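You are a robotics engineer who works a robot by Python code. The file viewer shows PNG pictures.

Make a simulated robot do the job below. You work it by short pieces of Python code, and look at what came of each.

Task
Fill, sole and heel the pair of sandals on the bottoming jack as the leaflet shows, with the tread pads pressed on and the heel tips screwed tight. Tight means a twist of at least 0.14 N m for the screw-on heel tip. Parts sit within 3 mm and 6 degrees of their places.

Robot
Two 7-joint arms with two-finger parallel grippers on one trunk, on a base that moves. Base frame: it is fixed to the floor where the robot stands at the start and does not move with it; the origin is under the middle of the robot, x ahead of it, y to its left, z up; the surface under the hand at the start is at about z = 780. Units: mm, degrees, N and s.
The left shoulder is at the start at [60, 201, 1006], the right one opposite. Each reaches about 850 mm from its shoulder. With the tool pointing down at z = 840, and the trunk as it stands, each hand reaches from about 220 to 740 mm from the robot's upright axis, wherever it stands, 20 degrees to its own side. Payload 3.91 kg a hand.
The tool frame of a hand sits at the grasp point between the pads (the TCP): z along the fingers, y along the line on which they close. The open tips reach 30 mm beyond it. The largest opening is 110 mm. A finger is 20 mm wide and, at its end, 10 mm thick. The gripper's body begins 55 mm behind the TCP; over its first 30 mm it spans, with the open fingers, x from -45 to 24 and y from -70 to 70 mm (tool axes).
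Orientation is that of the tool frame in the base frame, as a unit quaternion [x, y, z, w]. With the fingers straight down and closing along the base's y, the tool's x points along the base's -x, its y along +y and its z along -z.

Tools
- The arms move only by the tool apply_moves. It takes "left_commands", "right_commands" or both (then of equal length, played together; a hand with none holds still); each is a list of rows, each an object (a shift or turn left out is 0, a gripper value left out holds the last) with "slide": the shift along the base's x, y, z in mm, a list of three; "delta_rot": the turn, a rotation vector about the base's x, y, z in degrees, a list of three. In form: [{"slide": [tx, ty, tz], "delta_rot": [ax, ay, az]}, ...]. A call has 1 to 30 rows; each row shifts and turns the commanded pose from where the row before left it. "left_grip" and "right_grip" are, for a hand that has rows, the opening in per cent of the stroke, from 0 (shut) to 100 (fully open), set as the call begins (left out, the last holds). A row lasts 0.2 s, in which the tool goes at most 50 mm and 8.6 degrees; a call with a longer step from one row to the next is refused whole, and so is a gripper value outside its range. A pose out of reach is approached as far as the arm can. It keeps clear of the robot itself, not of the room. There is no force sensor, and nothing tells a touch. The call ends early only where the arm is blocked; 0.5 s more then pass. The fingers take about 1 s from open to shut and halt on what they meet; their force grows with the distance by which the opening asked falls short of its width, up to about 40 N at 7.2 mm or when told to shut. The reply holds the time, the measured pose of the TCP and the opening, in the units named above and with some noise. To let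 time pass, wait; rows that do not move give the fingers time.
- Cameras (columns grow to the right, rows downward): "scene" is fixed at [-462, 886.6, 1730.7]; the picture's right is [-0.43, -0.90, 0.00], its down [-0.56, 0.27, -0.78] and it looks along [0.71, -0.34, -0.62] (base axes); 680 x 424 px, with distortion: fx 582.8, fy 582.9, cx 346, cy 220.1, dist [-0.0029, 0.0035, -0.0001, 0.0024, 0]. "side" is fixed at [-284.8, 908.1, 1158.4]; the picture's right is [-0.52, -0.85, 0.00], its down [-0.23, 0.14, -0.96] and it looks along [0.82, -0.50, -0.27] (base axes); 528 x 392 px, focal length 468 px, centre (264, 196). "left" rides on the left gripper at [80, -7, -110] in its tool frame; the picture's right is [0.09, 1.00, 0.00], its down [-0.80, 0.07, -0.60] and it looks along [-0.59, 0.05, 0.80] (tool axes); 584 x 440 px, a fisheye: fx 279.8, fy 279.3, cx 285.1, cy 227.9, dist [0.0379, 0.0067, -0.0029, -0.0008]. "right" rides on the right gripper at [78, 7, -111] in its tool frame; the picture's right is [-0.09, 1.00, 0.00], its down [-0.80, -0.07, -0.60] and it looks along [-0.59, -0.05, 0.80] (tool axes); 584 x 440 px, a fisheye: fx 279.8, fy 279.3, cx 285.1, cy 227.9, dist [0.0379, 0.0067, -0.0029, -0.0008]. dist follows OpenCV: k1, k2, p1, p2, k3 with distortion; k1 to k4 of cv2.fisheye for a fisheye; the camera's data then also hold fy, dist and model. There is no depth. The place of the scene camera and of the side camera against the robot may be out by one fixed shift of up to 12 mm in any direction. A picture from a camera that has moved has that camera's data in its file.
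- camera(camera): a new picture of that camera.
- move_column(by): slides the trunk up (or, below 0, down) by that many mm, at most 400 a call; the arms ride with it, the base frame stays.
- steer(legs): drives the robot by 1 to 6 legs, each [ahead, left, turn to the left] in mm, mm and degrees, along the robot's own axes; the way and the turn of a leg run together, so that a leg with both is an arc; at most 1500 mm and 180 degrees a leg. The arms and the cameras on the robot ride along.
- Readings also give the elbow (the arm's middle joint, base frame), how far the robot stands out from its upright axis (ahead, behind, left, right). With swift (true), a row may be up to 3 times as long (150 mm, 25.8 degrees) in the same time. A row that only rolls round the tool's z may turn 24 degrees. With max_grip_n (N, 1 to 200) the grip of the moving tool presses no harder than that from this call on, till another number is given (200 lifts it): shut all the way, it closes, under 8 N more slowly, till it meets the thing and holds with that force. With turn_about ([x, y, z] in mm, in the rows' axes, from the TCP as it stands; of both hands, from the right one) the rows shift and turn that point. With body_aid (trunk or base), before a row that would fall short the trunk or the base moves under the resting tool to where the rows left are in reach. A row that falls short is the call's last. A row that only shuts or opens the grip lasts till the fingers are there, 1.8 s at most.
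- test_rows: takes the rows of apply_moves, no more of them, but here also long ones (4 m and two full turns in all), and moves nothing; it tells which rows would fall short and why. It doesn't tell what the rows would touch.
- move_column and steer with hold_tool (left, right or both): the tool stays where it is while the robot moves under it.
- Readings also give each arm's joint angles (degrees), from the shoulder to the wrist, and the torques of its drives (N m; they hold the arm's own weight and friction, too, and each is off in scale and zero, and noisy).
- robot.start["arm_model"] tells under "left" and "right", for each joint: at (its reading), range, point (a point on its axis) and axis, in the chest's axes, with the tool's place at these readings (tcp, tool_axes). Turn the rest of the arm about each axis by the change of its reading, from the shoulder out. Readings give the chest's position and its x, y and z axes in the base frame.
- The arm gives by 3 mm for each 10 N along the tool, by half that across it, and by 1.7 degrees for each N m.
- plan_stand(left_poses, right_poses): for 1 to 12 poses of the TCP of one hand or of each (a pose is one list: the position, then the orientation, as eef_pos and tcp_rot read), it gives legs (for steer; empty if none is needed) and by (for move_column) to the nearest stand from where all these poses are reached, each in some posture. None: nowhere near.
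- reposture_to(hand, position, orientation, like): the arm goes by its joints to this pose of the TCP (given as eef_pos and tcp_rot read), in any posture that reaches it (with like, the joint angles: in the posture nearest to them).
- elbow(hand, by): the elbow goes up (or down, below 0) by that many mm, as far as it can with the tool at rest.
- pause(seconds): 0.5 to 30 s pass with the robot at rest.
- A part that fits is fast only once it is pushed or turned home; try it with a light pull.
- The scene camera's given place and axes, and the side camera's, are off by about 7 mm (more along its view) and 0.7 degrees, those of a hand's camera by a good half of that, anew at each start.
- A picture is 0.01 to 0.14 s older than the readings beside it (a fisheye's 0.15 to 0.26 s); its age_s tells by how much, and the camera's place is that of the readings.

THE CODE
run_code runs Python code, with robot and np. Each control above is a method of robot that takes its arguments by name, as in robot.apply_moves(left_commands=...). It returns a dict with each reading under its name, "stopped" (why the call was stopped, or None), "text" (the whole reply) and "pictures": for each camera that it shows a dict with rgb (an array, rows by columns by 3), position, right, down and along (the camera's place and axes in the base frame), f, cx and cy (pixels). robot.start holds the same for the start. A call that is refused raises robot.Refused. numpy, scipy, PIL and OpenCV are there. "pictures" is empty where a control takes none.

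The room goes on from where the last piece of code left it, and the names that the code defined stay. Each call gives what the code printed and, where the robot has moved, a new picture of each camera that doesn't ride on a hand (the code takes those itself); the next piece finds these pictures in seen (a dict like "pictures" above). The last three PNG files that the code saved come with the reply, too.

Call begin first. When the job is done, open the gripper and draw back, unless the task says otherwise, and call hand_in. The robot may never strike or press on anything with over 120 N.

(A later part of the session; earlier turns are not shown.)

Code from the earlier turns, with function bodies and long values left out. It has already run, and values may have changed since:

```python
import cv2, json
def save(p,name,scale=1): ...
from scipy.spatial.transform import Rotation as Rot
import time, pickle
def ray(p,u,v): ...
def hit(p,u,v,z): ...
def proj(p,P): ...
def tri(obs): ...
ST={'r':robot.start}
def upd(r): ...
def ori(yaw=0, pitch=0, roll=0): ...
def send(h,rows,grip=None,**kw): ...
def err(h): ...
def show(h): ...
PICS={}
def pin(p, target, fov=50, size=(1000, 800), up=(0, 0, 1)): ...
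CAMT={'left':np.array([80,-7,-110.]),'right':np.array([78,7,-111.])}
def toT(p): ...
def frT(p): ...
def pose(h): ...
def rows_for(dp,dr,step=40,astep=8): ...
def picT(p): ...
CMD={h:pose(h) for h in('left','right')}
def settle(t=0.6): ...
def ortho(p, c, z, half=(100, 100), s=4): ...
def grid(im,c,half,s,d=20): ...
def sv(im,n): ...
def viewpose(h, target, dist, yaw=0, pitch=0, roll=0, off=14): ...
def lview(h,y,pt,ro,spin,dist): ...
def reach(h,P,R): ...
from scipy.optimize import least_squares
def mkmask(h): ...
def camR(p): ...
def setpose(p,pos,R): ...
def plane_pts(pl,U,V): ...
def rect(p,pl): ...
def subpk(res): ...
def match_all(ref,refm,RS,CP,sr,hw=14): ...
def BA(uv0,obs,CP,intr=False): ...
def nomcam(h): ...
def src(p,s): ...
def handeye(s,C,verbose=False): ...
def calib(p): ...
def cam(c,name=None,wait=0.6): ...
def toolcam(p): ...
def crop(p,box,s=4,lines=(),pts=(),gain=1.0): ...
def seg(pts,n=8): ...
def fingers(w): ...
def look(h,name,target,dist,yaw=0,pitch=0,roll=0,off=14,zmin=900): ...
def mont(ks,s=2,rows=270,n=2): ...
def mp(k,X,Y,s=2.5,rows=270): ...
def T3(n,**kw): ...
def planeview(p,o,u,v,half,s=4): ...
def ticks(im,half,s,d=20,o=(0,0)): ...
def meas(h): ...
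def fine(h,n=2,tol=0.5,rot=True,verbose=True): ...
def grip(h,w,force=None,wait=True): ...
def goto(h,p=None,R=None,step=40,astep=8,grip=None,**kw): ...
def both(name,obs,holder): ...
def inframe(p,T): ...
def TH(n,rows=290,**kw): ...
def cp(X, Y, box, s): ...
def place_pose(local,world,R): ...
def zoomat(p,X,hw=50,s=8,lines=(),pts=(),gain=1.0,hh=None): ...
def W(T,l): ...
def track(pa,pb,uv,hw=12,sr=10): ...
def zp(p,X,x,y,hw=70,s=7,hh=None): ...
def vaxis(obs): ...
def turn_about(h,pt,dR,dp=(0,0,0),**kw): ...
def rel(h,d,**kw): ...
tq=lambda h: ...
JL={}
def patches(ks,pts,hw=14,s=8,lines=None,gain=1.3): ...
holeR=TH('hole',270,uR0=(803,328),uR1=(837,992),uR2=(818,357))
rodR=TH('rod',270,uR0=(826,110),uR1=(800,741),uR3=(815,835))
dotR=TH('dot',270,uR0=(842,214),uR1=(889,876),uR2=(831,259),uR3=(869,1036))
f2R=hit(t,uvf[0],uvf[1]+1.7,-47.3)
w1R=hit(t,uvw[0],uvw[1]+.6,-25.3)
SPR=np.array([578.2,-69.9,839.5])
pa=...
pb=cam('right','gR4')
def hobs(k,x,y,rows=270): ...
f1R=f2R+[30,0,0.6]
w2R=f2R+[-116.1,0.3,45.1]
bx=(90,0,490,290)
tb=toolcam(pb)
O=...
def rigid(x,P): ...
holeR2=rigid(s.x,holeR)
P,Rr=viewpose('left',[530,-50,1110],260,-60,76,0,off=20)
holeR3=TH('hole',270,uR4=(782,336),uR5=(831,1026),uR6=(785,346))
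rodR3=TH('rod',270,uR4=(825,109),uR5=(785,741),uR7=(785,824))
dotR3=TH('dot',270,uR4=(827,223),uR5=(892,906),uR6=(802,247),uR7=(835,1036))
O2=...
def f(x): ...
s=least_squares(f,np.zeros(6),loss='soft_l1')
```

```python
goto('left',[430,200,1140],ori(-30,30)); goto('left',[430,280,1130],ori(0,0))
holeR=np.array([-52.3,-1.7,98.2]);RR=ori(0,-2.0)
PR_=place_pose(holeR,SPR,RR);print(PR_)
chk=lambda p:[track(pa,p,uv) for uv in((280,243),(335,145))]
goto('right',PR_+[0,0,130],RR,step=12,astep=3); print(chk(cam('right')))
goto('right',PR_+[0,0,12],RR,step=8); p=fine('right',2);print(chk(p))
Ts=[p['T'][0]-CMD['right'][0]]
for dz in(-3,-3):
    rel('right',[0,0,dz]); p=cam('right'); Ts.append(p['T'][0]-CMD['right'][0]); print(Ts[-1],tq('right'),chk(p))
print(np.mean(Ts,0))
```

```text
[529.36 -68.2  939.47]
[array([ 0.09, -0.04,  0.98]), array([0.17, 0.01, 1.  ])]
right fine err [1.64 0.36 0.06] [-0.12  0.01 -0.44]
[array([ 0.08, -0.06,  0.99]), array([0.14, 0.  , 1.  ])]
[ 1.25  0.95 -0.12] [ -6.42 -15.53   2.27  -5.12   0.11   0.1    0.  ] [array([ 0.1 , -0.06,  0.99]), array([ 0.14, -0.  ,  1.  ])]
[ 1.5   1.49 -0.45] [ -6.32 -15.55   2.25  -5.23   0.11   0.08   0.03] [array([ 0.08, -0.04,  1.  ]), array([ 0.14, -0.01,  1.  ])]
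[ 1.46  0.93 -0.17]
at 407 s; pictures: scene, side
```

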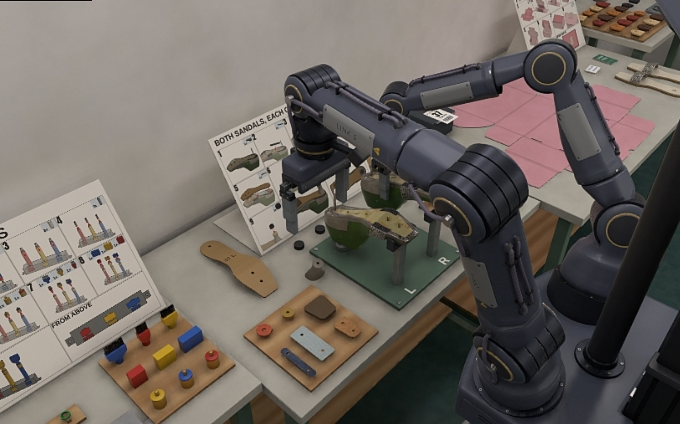

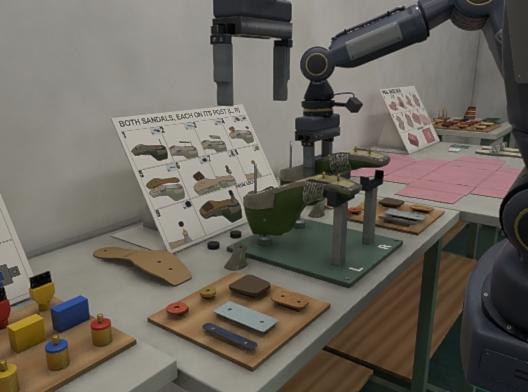

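```python
def nudge(h,d,dr=(0,0,0)): return send(h,rows_for(np.array(d,float),np.array(dr,float)))
nudge('right',[-1.4,-0.9,0]); p=cam('right'); print(p['T'][0]-CMD['right'][0])
for dz in(-3,-3,-2,-2,-3,-4,-4):
    rel('right',[0,0,dz],step=3); p=cam('right',wait=0.5); d=chk(p)
    print(CMD['right'][0][2].round(1),p['T'][0]-CMD['right'][0],d[1],tq('right'))
    if d[1] is None or abs(d[1][1])>2 or tq('right')[3]>-3: break
```

```text
[-1.66 -1.26 -0.54]
942.5 [-1.42 -1.33 -0.82] [ 0.13 -0.02  1.  ] [ -6.38 -15.59   2.34  -5.26   0.12   0.1    0.02]
939.5 [-0.45 -0.72 -1.41] [ 0.11 -0.16  1.  ] [ -5.68 -15.81   1.9   -4.66  -0.01   0.36   0.06]
937.5 [-0.55 -0.21 -1.93] [ 0.09 -0.16  1.  ] [ -5.98 -15.57   1.87  -5.18  -0.04   0.23   0.1 ]
935.5 [ 0.05 -1.19 -1.9 ] [ 0.09 -0.13  1.  ] [ -6.09 -15.44   1.92  -5.32  -0.12   0.05   0.04]
932.5 [ 0.12 -0.34 -1.19] [ 0.1  -0.13  1.  ] [ -5.39 -15.68   1.56  -4.57  -0.21   0.31   0.08]
928.5 [-0.16 -0.56 -1.68] [ 0.09 -0.12  1.  ] [ -6.   -16.24   2.02  -5.13   0.03   0.22   0.04]
924.5 [-0.6  -0.08 -1.33] [ 0.09 -0.11  1.  ] [ -5.81 -16.21   1.94  -4.74  -0.04   0.32   0.08]
at 415 s; pictures: scene, side
```

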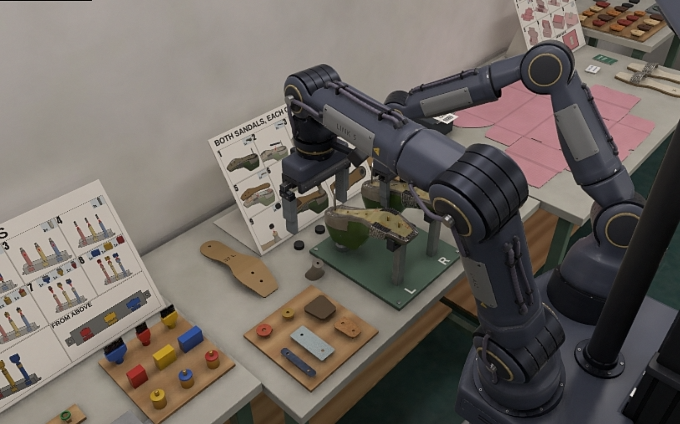

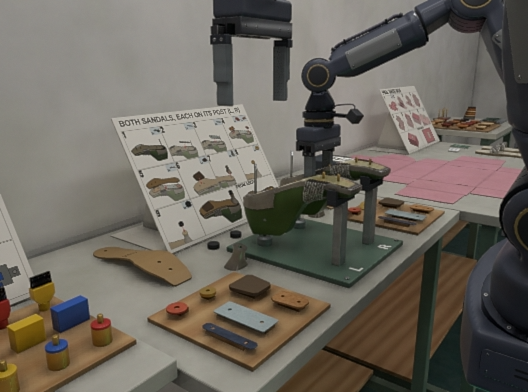

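```python
for dz in(-3,-2,-2,-2,-2,-2):
    rel('right',[0,0,dz],step=3); p=cam('right',wait=0.5); d=chk(p)
    print(CMD['right'][0][2].round(1),p['T'][0],d[1],tq('right'))
    if d[1] is None or abs(d[1][1])>2 or tq('right')[1]>-11.5: break
```

```text
921.5 [529.6  -68.65 920.79] [0.11 0.01 1.  ] [ -5.92 -16.09   1.67  -4.72  -0.12   0.19   0.03]
919.5 [529.18 -68.62 919.26] [0.25 1.18 0.99] [ -5.19 -14.93   1.27  -3.68  -0.27   0.59  -0.1 ]
917.5 [528.07 -67.74 918.  ] [0.4  2.01 0.99] [ -5.04 -14.76   1.4   -3.56  -0.3    0.7   -0.15]
at 419 s; pictures: scene, side
```

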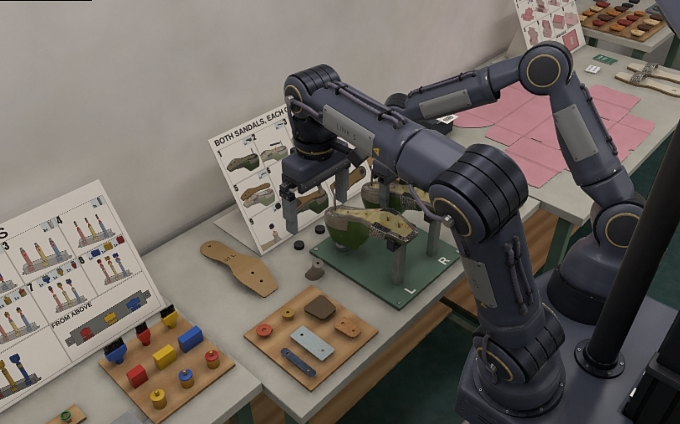

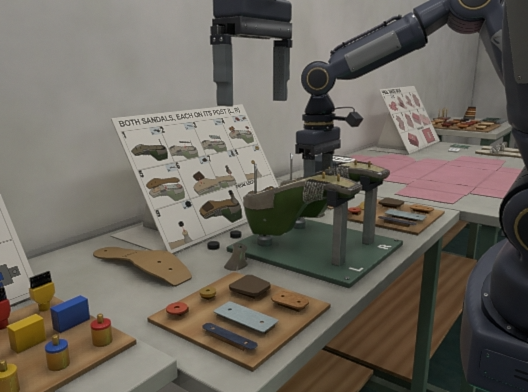

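```python
for dz in(-2,-2):
    rel('right',[0,0,dz],step=3); p=cam('right',wait=0.5); d=chk(p)
    print(CMD['right'][0][2].round(1),p['T'][0],d[1],tq('right'))
rel('right',[0,0,2]); grip('right',76); rel('right',[0,0,130],step=20); grip('right',110)
look('right','Q5',[510,-70,935],240,0,-10,0,off=14,zmin=1010)
look('right','Q6',[510,-70,935],240,0,25,0,off=14,zmin=1010)
look('right','Q4',[520,-70,935],230,40,25,0,off=16,zmin=1000)
look('right','Q3',[520,-70,935],230,85,40,0,off=16,zmin=960)
goto('right',[450,-200,1100],ori(20,10))
goto('right',[430,-300,1130],ori(0,0))
look('left','Q1',[520,-70,930],250,-85,30,0,off=16,zmin=1010)
goto('left',[430,280,1130],ori(0,0))
JR0={k:v+[0,-131.5,0] for k,v in JL.items()}
sv(patches(['Q1','Q3','Q4','Q5','Q6'],list(JR0.values()),12,10),'a.png')
sv(mont(['Q3','Q1'],2.5,270,1),'b.png')
```

```text
915.5 [528.05 -67.88 915.72] [0.43 2.08 0.99] [ -4.92 -14.53   1.26  -3.95  -0.35   0.45  -0.19]
913.5 [528.07 -67.84 915.71] [0.36 1.96 0.99] [ -4.24 -11.63   0.93  -2.55  -0.3    0.32  -0.2 ]
at 443 s; pictures: scene, side, a.png, b.png
```

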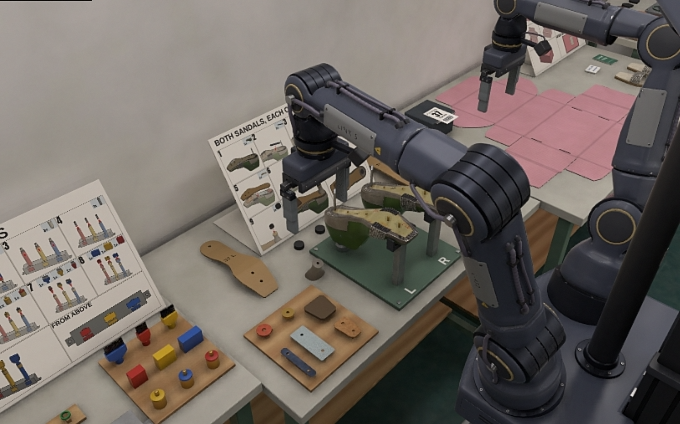

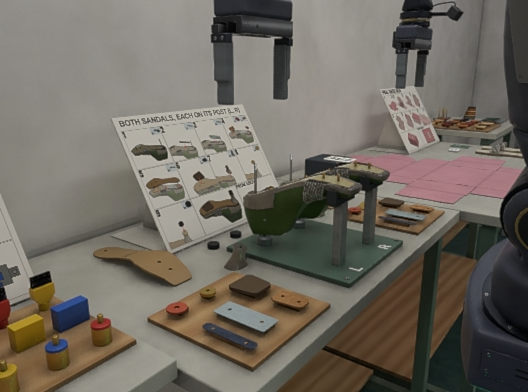

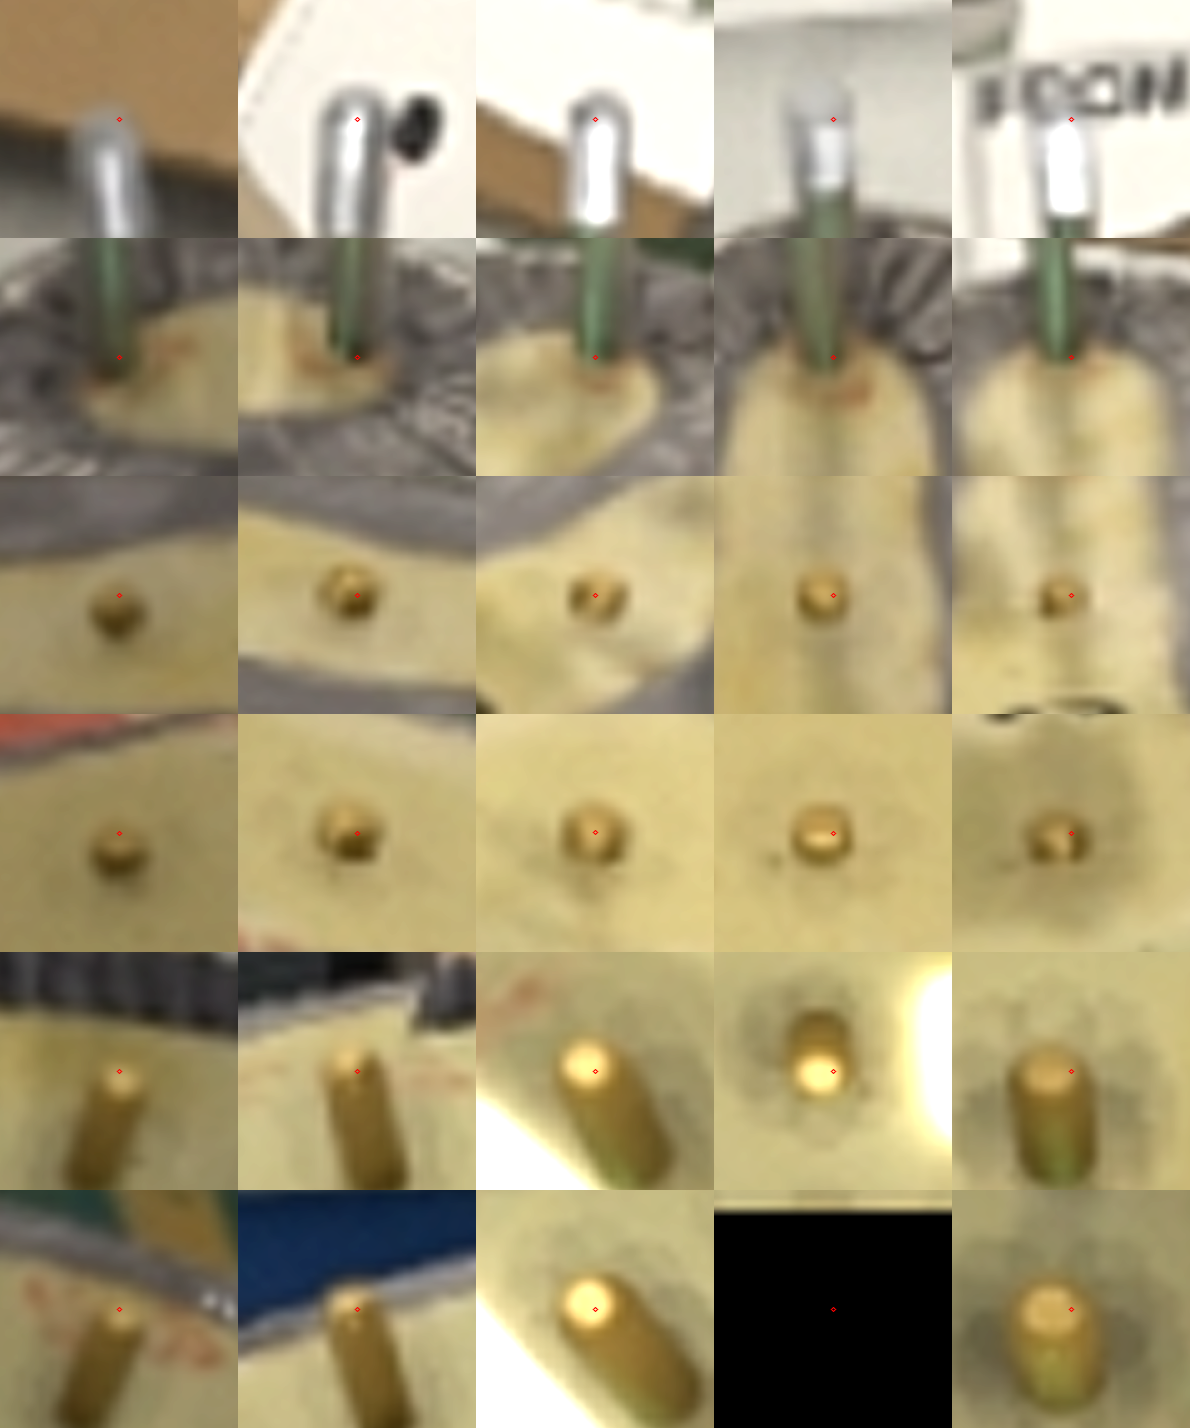

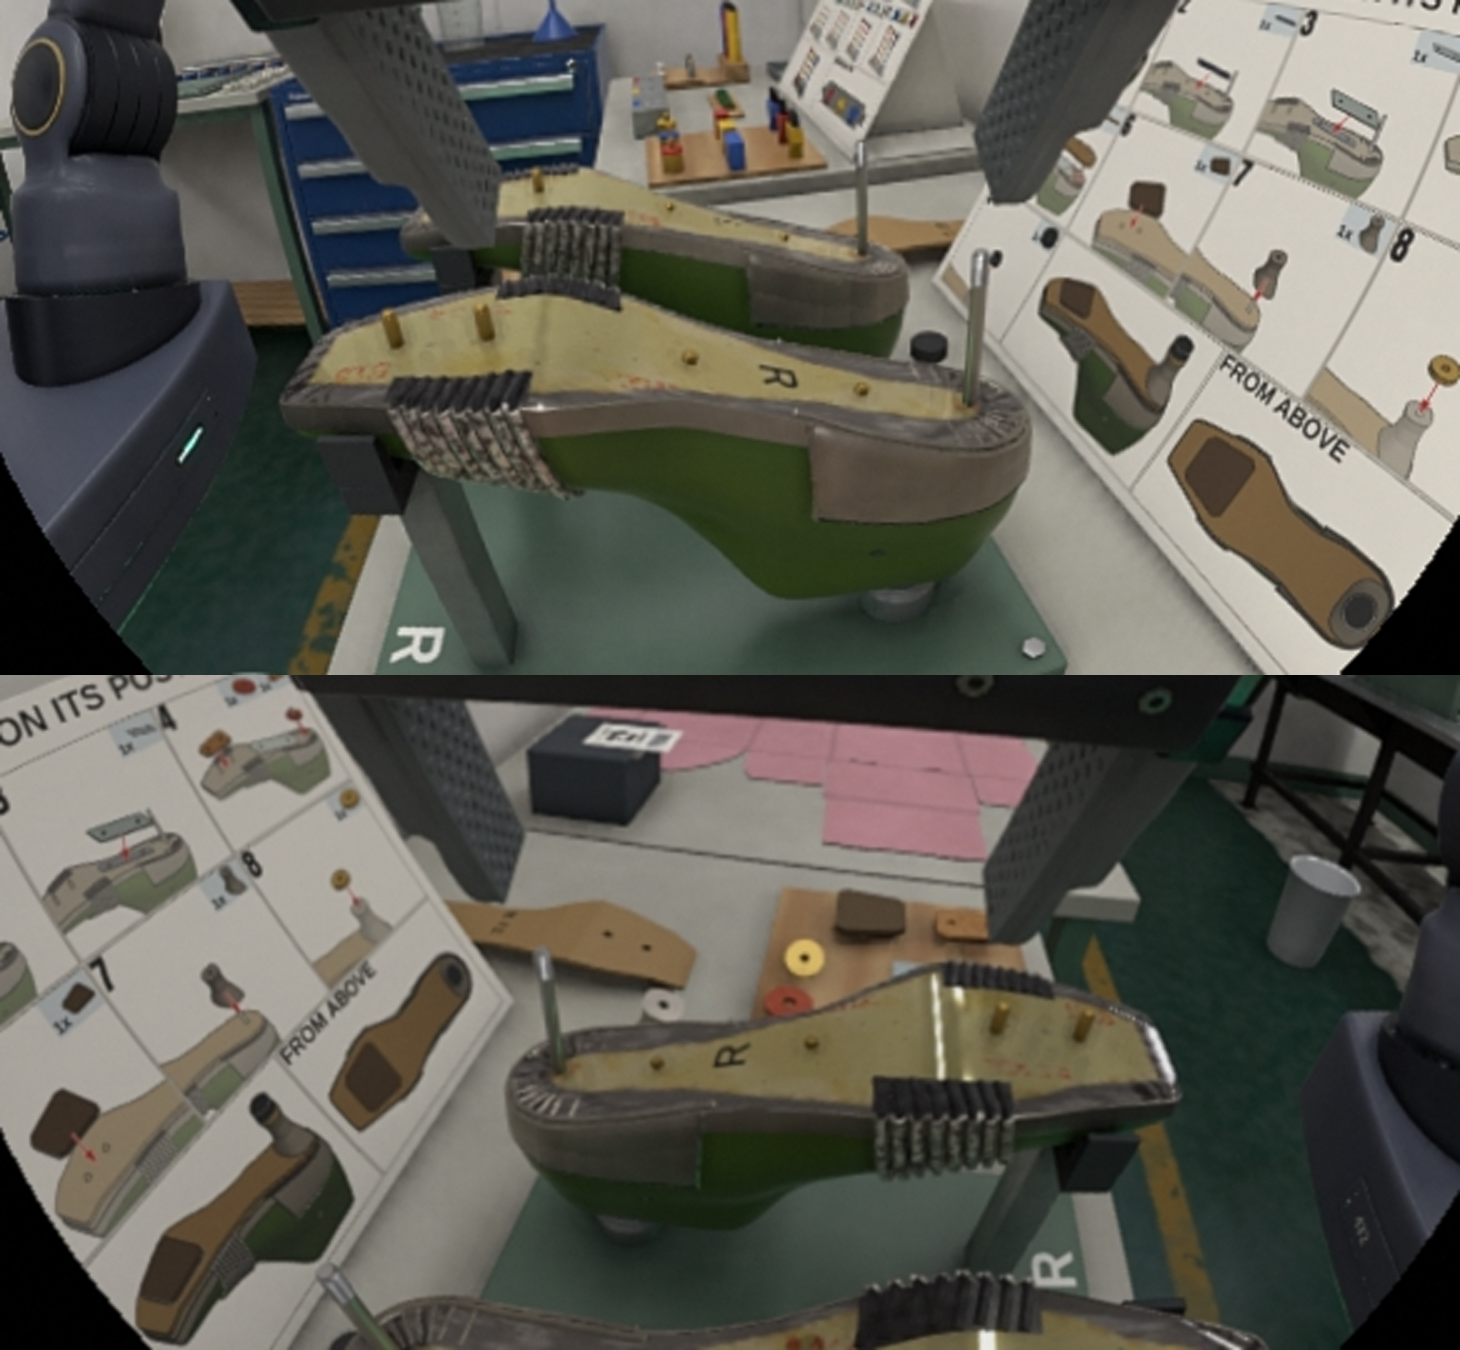

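```python
JR={k:v+[0,-130.6,0] for k,v in JL.items()}
SL=np.degrees(np.arctan2(JL['w1'][2]-JL['w2'][2],JL['w2'][0]-JL['w1'][0]));print(SL,np.linalg.norm(JL['w1']-JL['w2']))
nW=np.array([np.sin(np.radians(SL)),0,np.cos(np.radians(SL))]);tW=np.array([nW[2],0,-nW[0]])
RW=ori(0,-SL); MW=(JL['w1']+JL['w2'])/2
print(reach('left',MW+nW*55,RW))
goto('left',[560,60,1080],ori(0,-10),grip=45)
goto('left',MW+nW*55,RW); p0=cam('left'); show('left')
uvs=[proj(p0,JL['w1']),proj(p0,MW),proj(p0,JL['w2'])]
def vis(p0,p):
    o=[]
    for uv,X_ in zip(uvs,(JL['w1'],MW-nW*3,JL['w2'])):
        d=track(p0,p,uv,hw=8,sr=14)
        if d is None: continue
        o.append((uv+d[:2],X_))
    # shift of the hand in the plane normal to nW
    def f(x): return np.concatenate([proj(p0,X_-tW*x[0]-[0,x[1],0])-uv-(proj(p0,X_)-u0) for (uv,X_),u0 in zip(o,uvs)])
    return least_squares(f,[0,0]).x
c=np.zeros(2);log=[]
for d in [(1,0),(1,0),(1,0),(-1,0),(-1,0),(-1,0),(0,1),(0,1),(0,-1),(0,-1),(0.4,0),(0.4,0),(-0.4,0),(3,0),(-3,0),(0,0),(0,.4),(0,-.4)]:
    c+=d; rel('left',tW*d[0]+[0,d[1],0]); p=cam('left')
    dd=p['T'][0]-p0['T'][0]
    print(d,'cmd',c,'vis',vis(p0,p),'read',np.array([dd@tW,dd[1],dd@nW]),(p['T'][1]*p0['T'][1].inv()).as_rotvec(degrees=True))
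sv(crop(p,(90,0,490,270),3.5,[],list(JL.values()))[::-1,::-1].copy(),'a.png')
```

```text
22.971335269422813 59.400518951350364
(True, 'every row is in reach')
left p [557.02  62.22 976.6 ] err [1.99 1.51 0.8 ] [0.43 0.09 0.08] w 49.6 q [-16.8, 61.2, 4.3, 40.0, -14.1, 107.3, 23.3]
(1, 0) cmd [1. 0.] vis [ 1.22 -0.67] read [ 0.13 -0.35  0.16] [ 0.05  0.03 -0.02]
(1, 0) cmd [2. 0.] vis [ 1.28 -0.65] read [ 0.11 -0.35  0.21] [ 0.05  0.03 -0.01]
(1, 0) cmd [3. 0.] vis [2.5  0.15] read [ 2.51  0.2  -0.86] [-0.01  0.07 -0.2 ]
(-1, 0) cmd [2. 0.] vis [1.52 0.22] read [ 0.56 -0.4  -0.7 ] [-0.07  0.04 -0.17]
(-1, 0) cmd [1. 0.] vis [ 0.35 -0.25] read [ 0.21 -0.31 -0.56] [ 0.08  0.   -0.17]
(-1, 0) cmd [0. 0.] vis [-0.75 -0.06] read [-1.67 -0.48 -1.24] [ 0.07 -0.02 -0.08]
(0, 1) cmd [0. 1.] vis [-0.24  0.02] read [-0.9  -0.02 -0.1 ] [ 0.07 -0.01 -0.09]
(0, 1) cmd [0. 2.] vis [-0.71  1.59] read [-1.19  0.74  0.29] [ 0.02  0.08 -0.07]
(0, -1) cmd [0. 1.] vis [-0.9   1.04] read [-1.36  1.05  0.01] [0.03 0.07 0.04]
(0, -1) cmd [0. 0.] vis [-0.57 -0.28] read [-0.29 -0.67 -1.15] [ 0.02 -0.02 -0.07]
(0.4, 0) cmd [0.4 0. ] vis [-0.05 -0.15] read [-0.   -0.63 -0.7 ] [ 0.02 -0.02 -0.07]
(0.4, 0) cmd [0.8 0. ] vis [-0.03 -0.14] read [ 0.02 -0.58 -0.69] [ 0.02 -0.03 -0.08]
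(-0.4, 0) cmd [0.4 0. ] vis [-0.07 -0.14] read [-0.   -0.63 -0.7 ] [ 0.02 -0.02 -0.08]
(3, 0) cmd [3.4 0. ] vis [ 3.46 -0.91] read [ 2.43 -1.19 -0.02] [-0.02  0.07 -0.13]
(-3, 0) cmd [0.4 0. ] vis [ 0.02 -0.68] read [-0.62 -1.4  -0.41] [-0.    0.12 -0.07]
(0, 0) cmd [0.4 0. ] vis [ 0.02 -0.68] read [-0.62 -1.4  -0.4 ] [-0.    0.12 -0.07]
(0, 0.4) cmd [0.4 0.4] vis [-0.2   0.12] read [-1.25 -0.13  1.04] [-0.02  0.02 -0.09]
(0, -0.4) cmd [0.4 0. ] vis [-0.2   0.13] read [-1.23 -0.2   1.04] [-0.02  0.03 -0.09]
at 465 s; pictures: scene, side, a.png
```

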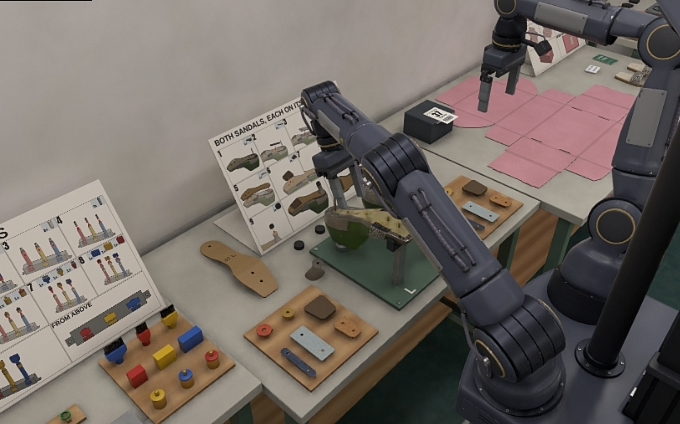

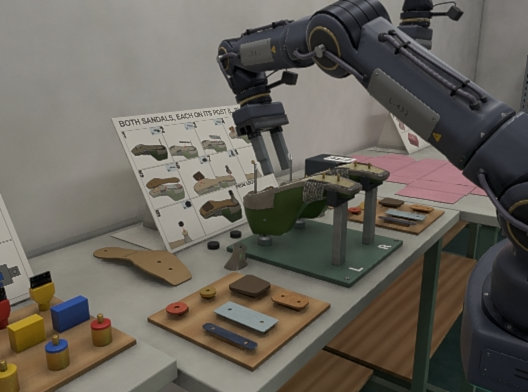

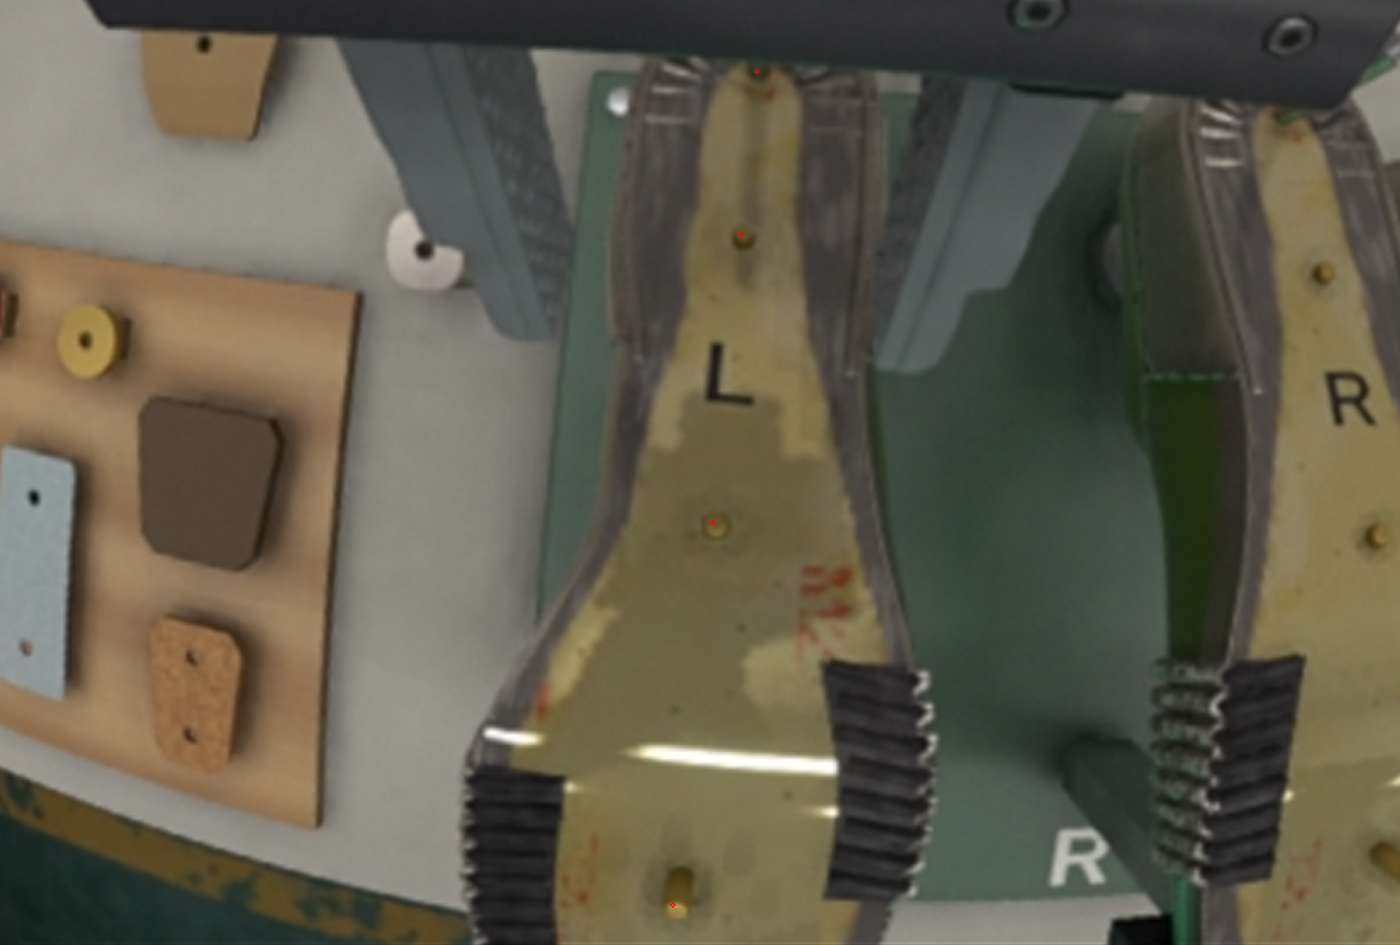

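```python
rel('left',nW*60); goto('left',[450,300,1080],ori(-40,20),grip=100)
P,Rr=viewpose('left',[420,350,796],160,-88,66,0,off=6);print(P,P+Rr.apply(CAMT['left']),P-Rr.apply([0,0,205]),reach('left',P,Rr))
goto('left',P+[0,0,90],Rr); show('left');print(toT(ST['r']['left_elbow']))
goto('left',P,Rr,step=20); p=cam('left','Lt9'); show('left')
sv(mont(['Lt9'],2.5,270,1),'a.png')
```

```text
clock: 466.3
left_eef_pos: [472.6, 429.1, 1006.7]
left_tcp_rot: [-0.185, 0.962, -0.035, -0.195]
left_gripper_width: 49.6
left_joint angles: [-22.0, 64.8, -13.7, 28.3, -0.6, 115.0, 17.2]
left_joint torques: [-7.12, -18.08, 0.2, -5.31, 0.17, 0.64, -0.06]
left_elbow: [232.2, 426.0, 1181.0]
left hand out of reach, approached as far as the arm can: row 2 (row 2: joint 6 at its end (1 is at the shoulder); short by 27.0 mm and 0.0 degrees)
right_eef_pos: [475.9, 37.9, 1126.5]
right_tcp_rot: [-0.186, 0.983, 0.004, -0.002]
right_gripper_width: 109.3
right_joint angles: [-3.8, 9.0, -1.8, 79.3, -19.4, 92.2, 1.4]
right_joint torques: [-2.86, -5.76, 2.15, -4.13, 0.09, 0.03, 0.0]
right_elbow: [187.0, -86.3, 1325.3]
left joints allow a turn about the tool's z of: [190.0, -160.0]
trunk travel left (down, up): [-450.0, 140.0]
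robot x, y, heading: [-33.0, 161.4, 21.5]
stands out: [704.0, 287.0, 292.0, 375.0]
chest position: [-30.0, 162.7, 1006.8]
chest axes: [[0.9298, 0.3681, -0.0022], [-0.3681, 0.9298, 0.0006], [0.0023, 0.0002, 1.0]]
Traceback (most recent call last):
  File "code58", line 2, in <module>
    rel('left',nW*60); goto('left',[450,300,1080],ori(-40,20),grip=100)
    ~~~^^^^^^^^^^^^^^
  File "code36", line 4, in rel
    def rel(h,d,**kw): return goto(h,CMD[h][0]+np.array(d,float),**kw)
                              ~~~~^^^^^^^^^^^^^^^^^^^^^^^^^^^^^^^^^^^^
  File "code30", line 9, in goto
    print(r['text']); settle(); CMD[h]=pose(h); raise RuntimeError('short %s %s'%e)
                                                ^^^^^^^^^^^^^^^^^^^^^^^^^^^^^^^^^^^
RuntimeError: short [-10.21   1.98 -24.19] [ 0.28 -0.11  0.12]
at 467 s; pictures: scene, side
```

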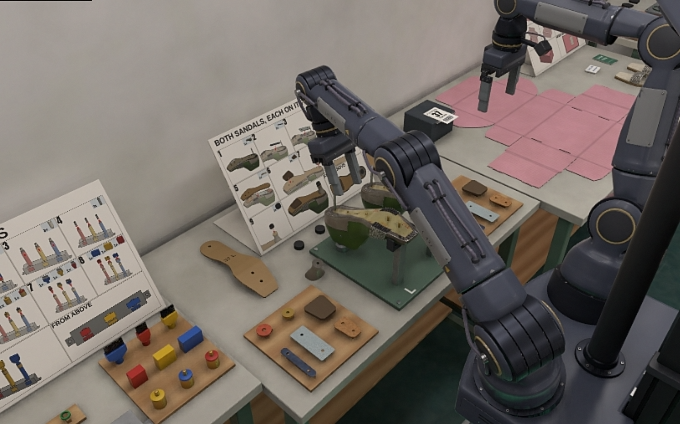

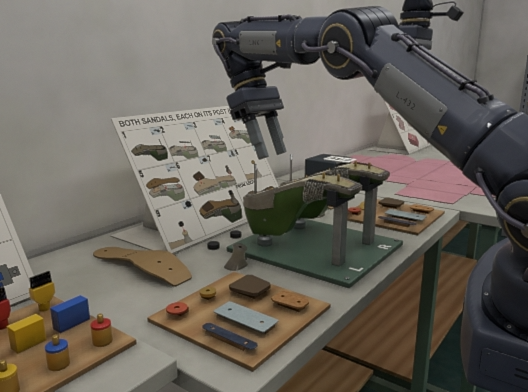

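```python
goto('left',[540,70,1060],ori(0,-5))
r=upd(robot.move_column(by=70)); settle()
for h in CMD: CMD[h]=pose(h)
goto('right',[430,-300,1130],ori(0,0))
goto('left',[450,300,1080],ori(-40,20),grip=100)
P,Rr=viewpose('left',[420,350,796],160,-88,66,0,off=6);print(P,P+Rr.apply(CAMT['left']),P-Rr.apply([0,0,205]),reach('left',P,Rr))
goto('left',P+[0,0,90],Rr); show('left');print(toT(ST['r']['left_elbow']))
goto('left',P,Rr,step=20); p=cam('left','Lt9'); show('left')
sv(mont(['Lt9'],2.5,270,1),'a.png')
```

```text
[426.33 369.37 873.79] [414.69 502.08 845.44] [419.79 556.54 957.17] (True, 'every row is in reach')
left p [424.79 367.97 964.3 ] err [-1.54 -1.41  0.51] [-0.3   0.02 -0.12] w 109.8 q [38.1, 42.0, -9.2, 78.8, 37.3, 95.8, -143.9]
[ 239.4   422.11 1263.7 ]
left p [426.3 370.7 873.2] err [-0.03  1.33 -0.59] [-0.17  0.11 -0.11] w 109.8 q [41.5, 53.4, -8.1, 75.2, 36.6, 90.1, -149.8]
at 479 s; pictures: scene, side, a.png
```

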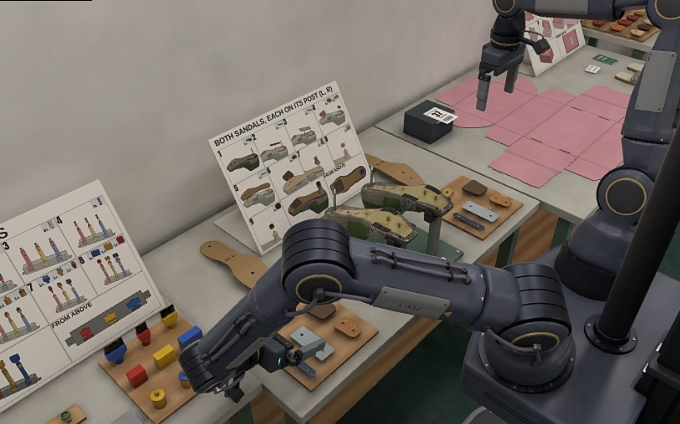

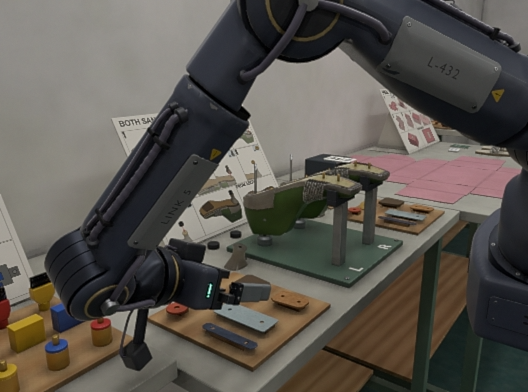

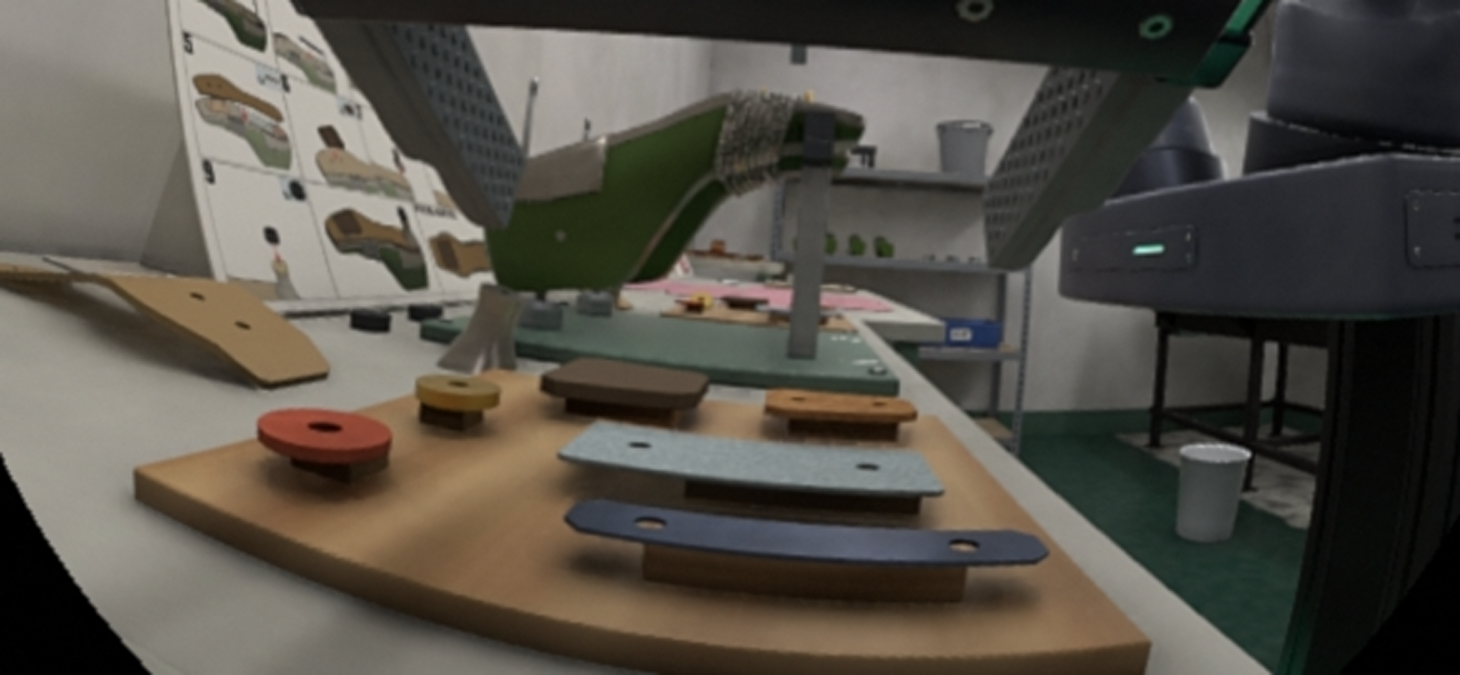

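```python
goto('left',P+[0,0,110],Rr,step=30); goto('left',[430,330,1020],ori(0,0))
from scipy.ndimage import map_coordinates
def poly_pts(V,step=2.5,skip=1.5,counts=None):
    V=np.array(V,float);P=[];N=[];cn=[]
    area=0.5*np.sum(V[:,0]*np.roll(V[:,1],-1)-V[:,1]*np.roll(V[:,0],-1))
    for i,(a,b) in enumerate(zip(V,np.roll(V,-1,0))):
        L_=np.linalg.norm(b-a);t=(b-a)/L_;n=np.array([t[1],-t[0]])*np.sign(area)
        m=counts[i] if counts else max(0,int((L_-2*skip)/step)+1);cn.append(m)
        for s in ((np.arange(m)+.5)/max(m,1)*(L_-2*skip)+skip): P.append(a+t*s);N.append(n)
    return np.array(P).reshape(-1,2),np.array(N).reshape(-1,2)
def circ_pts(c,r,n=16,hole=False):
    a=np.arange(n)/n*2*np.pi;N=np.stack([np.cos(a),np.sin(a)],1);return np.array(c)+r*N,(-N if hole else N)
def cat(*xs): return np.vstack([x[0] for x in xs]),np.vstack([x[1] for x in xs])
def sil(p,c,R,shape,t):
    P2,N2=shape;P=c+R.apply(np.c_[P2,0*P2[:,0]]);N=R.apply(np.c_[N2,0*P2[:,0]]);up=R.apply([0,0,1.])
    facing=np.einsum('ij,ij->i',N,p['position']-P)>0
    return P-up*(t*facing)[:,None],N,np.cross(up,N)
def find_edges(p,P,N,Tn,sr,mask=None,minG=4):
    uv=proj(p,P);tt=proj(p,P+Tn*0.3)-uv;tt/=np.linalg.norm(tt,axis=1)[:,None]+1e-9;n=np.c_[tt[:,1],-tt[:,0]]
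    s=np.arange(-sr-1,sr+1.01,0.25)
    if 'fl' not in p: p['fl']=cv2.GaussianBlur(p['rgb'].astype(np.float32),(0,0),0.6)
    prof=0
    for o in(-0.7,0,0.7):
        xy=(uv+tt*o)[:,None]+s[None,:,None]*n[:,None]
        prof=prof+cv2.remap(p['fl'],xy[...,0].astype(np.float32),xy[...,1].astype(np.float32),cv2.INTER_CUBIC)/3
    g=np.linalg.norm(prof[:,4:]-prof[:,:-4],axis=2);ss=s[2:-2]
    i=np.argmax((g*np.exp(-0.5*(ss/(1.2*sr))**2))[:,1:-1],1)+1;k=np.arange(len(P))
    for _ in range(2):
        i=np.clip(i+(g[k,i+1]>g[k,i])*1-(g[k,i-1]>g[k,i])*1,1,len(ss)-2)
    den=g[k,i-1]-2*g[k,i]+g[k,i+1];off=ss[i]+0.25*np.clip(np.where(den<-1e-6,(g[k,i-1]-g[k,i+1])/(2*den-1e-12),0),-1,1)
    ok=(g[k,i]>minG)&(i>1)&(i<len(ss)-2)&(uv[:,0]>3)&(uv[:,0]<p['rgb'].shape[1]-4)&(uv[:,1]>3)&(uv[:,1]<p['rgb'].shape[0]-4)
    if mask is not None: ok&=mask[np.clip(uv[:,1].astype(int),0,439),np.clip(uv[:,0].astype(int),0,583)]>0
    return uv+off[:,None]*n,n,ok
def gmask(p,pad=3):
    h=p['hand'];m=np.full((440,584),255,np.uint8);t=toolcam(p);w=p['w']
    for s in(-1,1):
        for (y0,y1,z0,z1,x) in((0,10.5,0,30.3,10.3),(0,17,-55,4,11)):
            Q=np.array([[a,s*(w/2+b),c] for a in(-x,x) for b in(y0,y1) for c in np.linspace(z0,z1,4)])
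            cv2.fillConvexPoly(m,cv2.convexHull(np.round(proj(t,Q)).astype(np.int32)),0)
    poly=[(0,440),(30,330),(66,268),(88,232),(104,232),(172,243),(392,256),(478,260),(495,310),(540,380),(584,440)] if h=='left' else [(0,440),(35,380),(70,320),(92,277),(172,282),(410,264),(492,255),(515,315),(560,390),(584,440)]
    cv2.fillPoly(m,[np.array(poly,np.int32)],0)
    yy,xx=np.mgrid[:440,:584]; m[np.hypot(xx-285,yy-228)>310]=0
    return cv2.erode(m,np.ones((2*pad+1,2*pad+1),np.uint8))
def fitmodel(model,x0,pics,srs=(5,3,2,1.5),prior=None,camfree=True,verbose=True):
    # model(x)-> list of (c,R,shape,t)
    x0=np.array(x0,float);nx=len(x0);x=np.r_[x0,np.zeros(3*len(pics) if camfree else 0)];ms=[gmask(p) for p in pics]
    def pc(i,x): 
        if not camfree: return pics[i]
        q=dict(pics[i]);q['position']=pics[i]['position']+x[nx+3*i:nx+3*i+3];return q
    for p in pics:
        if 'fl' not in p: p['fl']=cv2.GaussianBlur(p['rgb'].astype(np.float32),(0,0),0.6)
    def pts(q,M): 
        S_=[sil(q,*m) for m in M];return [np.vstack([s[j] for s in S_]) for j in range(3)]
    for sr in srs:
        M=model(x[:nx]);E=[find_edges(pc(i,x),*pts(pc(i,x),M),sr,ms[i]) for i in range(len(pics))]
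        def f(x):
            M=model(x[:nx]);r=[]
            for i,(uv,n,ok) in enumerate(E):
                q=pc(i,x);r.append((np.einsum('ij,ij->i',proj(q,pts(q,M)[0])-uv,n))[ok])
            if camfree:r.append(x[nx:]*1.0)
            if prior is not None:r.append((x[:nx]-x0)*np.array(prior))
            return np.concatenate(r)
        s=least_squares(f,x,loss='cauchy',f_scale=0.35*max(1,sr/2),max_nfev=12);x=s.x
    ne=sum(e[2].sum() for e in E)
    if verbose:print('edges',ne,'med res',np.median(np.abs(s.fun[:ne])).round(3))
    return x[:nx],[pc(i,x) for i in range(len(pics))]
def Rz(a): return Rot.from_euler('z',a,degrees=True)
def sh_shank(L=92,Wd=16,hs=30,hr=3,c=4.5):
    V=[(-L/2,-Wd/2+c),(-L/2+c,-Wd/2),(L/2-c,-Wd/2),(L/2,-Wd/2+c),(L/2,Wd/2-c),(L/2-c,Wd/2),(-L/2+c,Wd/2),(-L/2,Wd/2-c)]
    return cat(poly_pts(V,counts=[0,26,0,4,0,26,0,4]),circ_pts((-hs,0),hr,12,True),circ_pts((hs,0),hr,12,True))
def sh_cover(L=94,Wd=38,hs=30,hr=3,c=2.5):
    V=[(-L/2,-Wd/2+c),(-L/2+c,-Wd/2),(L/2-c,-Wd/2),(L/2,-Wd/2+c),(L/2,Wd/2-c),(L/2-c,Wd/2),(-L/2+c,Wd/2),(-L/2,Wd/2-c)]
    return cat(poly_pts(V,counts=[0,26,0,12,0,26,0,12]),circ_pts((-hs,0),hr,12,True),circ_pts((hs,0),hr,12,True))
def m_tray(x):
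    return [(x[0:3],Rz(x[3]),sh_shank(*x[4:8]),x[8]),(x[9:12],Rz(x[12]),sh_cover(*x[13:17]),x[17])]
LT=[PICS['Lt%d'%i] for i in range(10)]
t0=time.time()
xs,pcs=fitmodel(m_tray,[407,369,795.5,0,92,16,30,3,1.2,421,316.5,795.5,0,94,38,30,3,1.5],LT);print(xs.reshape(2,-1),time.time()-t0)
print(np.array([q['position']-p['position'] for p,q in zip(LT,pcs)]).T)
def overlay(p,M,ctr,hw=70,s=6,hh=None,gain=1.2,pts=()):
    u,v=proj(p,ctr);hh=hh or hw;box=(u-hw,v-hh,u+hw,v+hh);im=crop(p,box,s,(),pts,gain)
    for m in M:
        for q in (proj(p,sil(p,*m)[0])-box[:2])*s: cv2.circle(im,tuple((q*16).astype(int)),16,(0,255,0),-1,cv2.LINE_AA,4)
    return im[::-1,::-1].copy()
sv(np.vstack([np.hstack([overlay(pcs[i],m_tray(xs),[414,343,795],80,4)[:638,:638] for i in ii]) for ii in((0,1),(7,9))]),'a.png')
```

```text
edges 1831 med res 0.145
[[408.42 369.82 798.66   0.09  90.98  15.41  31.05   2.03   0.47]
 [422.09 318.03 798.84   0.13  93.2   37.73  29.8    2.89   0.23]] 7.13463282585144
[[-0.06  0.07 -1.05  0.32  0.4  -0.49 -0.28 -0.26  0.36  0.08]
 [-0.43 -0.09  0.75 -0.47 -1.14  0.4   0.47 -0.32  0.81  0.1 ]
 [-1.36  0.44  0.28 -0.93 -0.15 -0.   -0.13  0.2   1.18 -0.18]]
at 483 s; pictures: scene, side, a.png
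```

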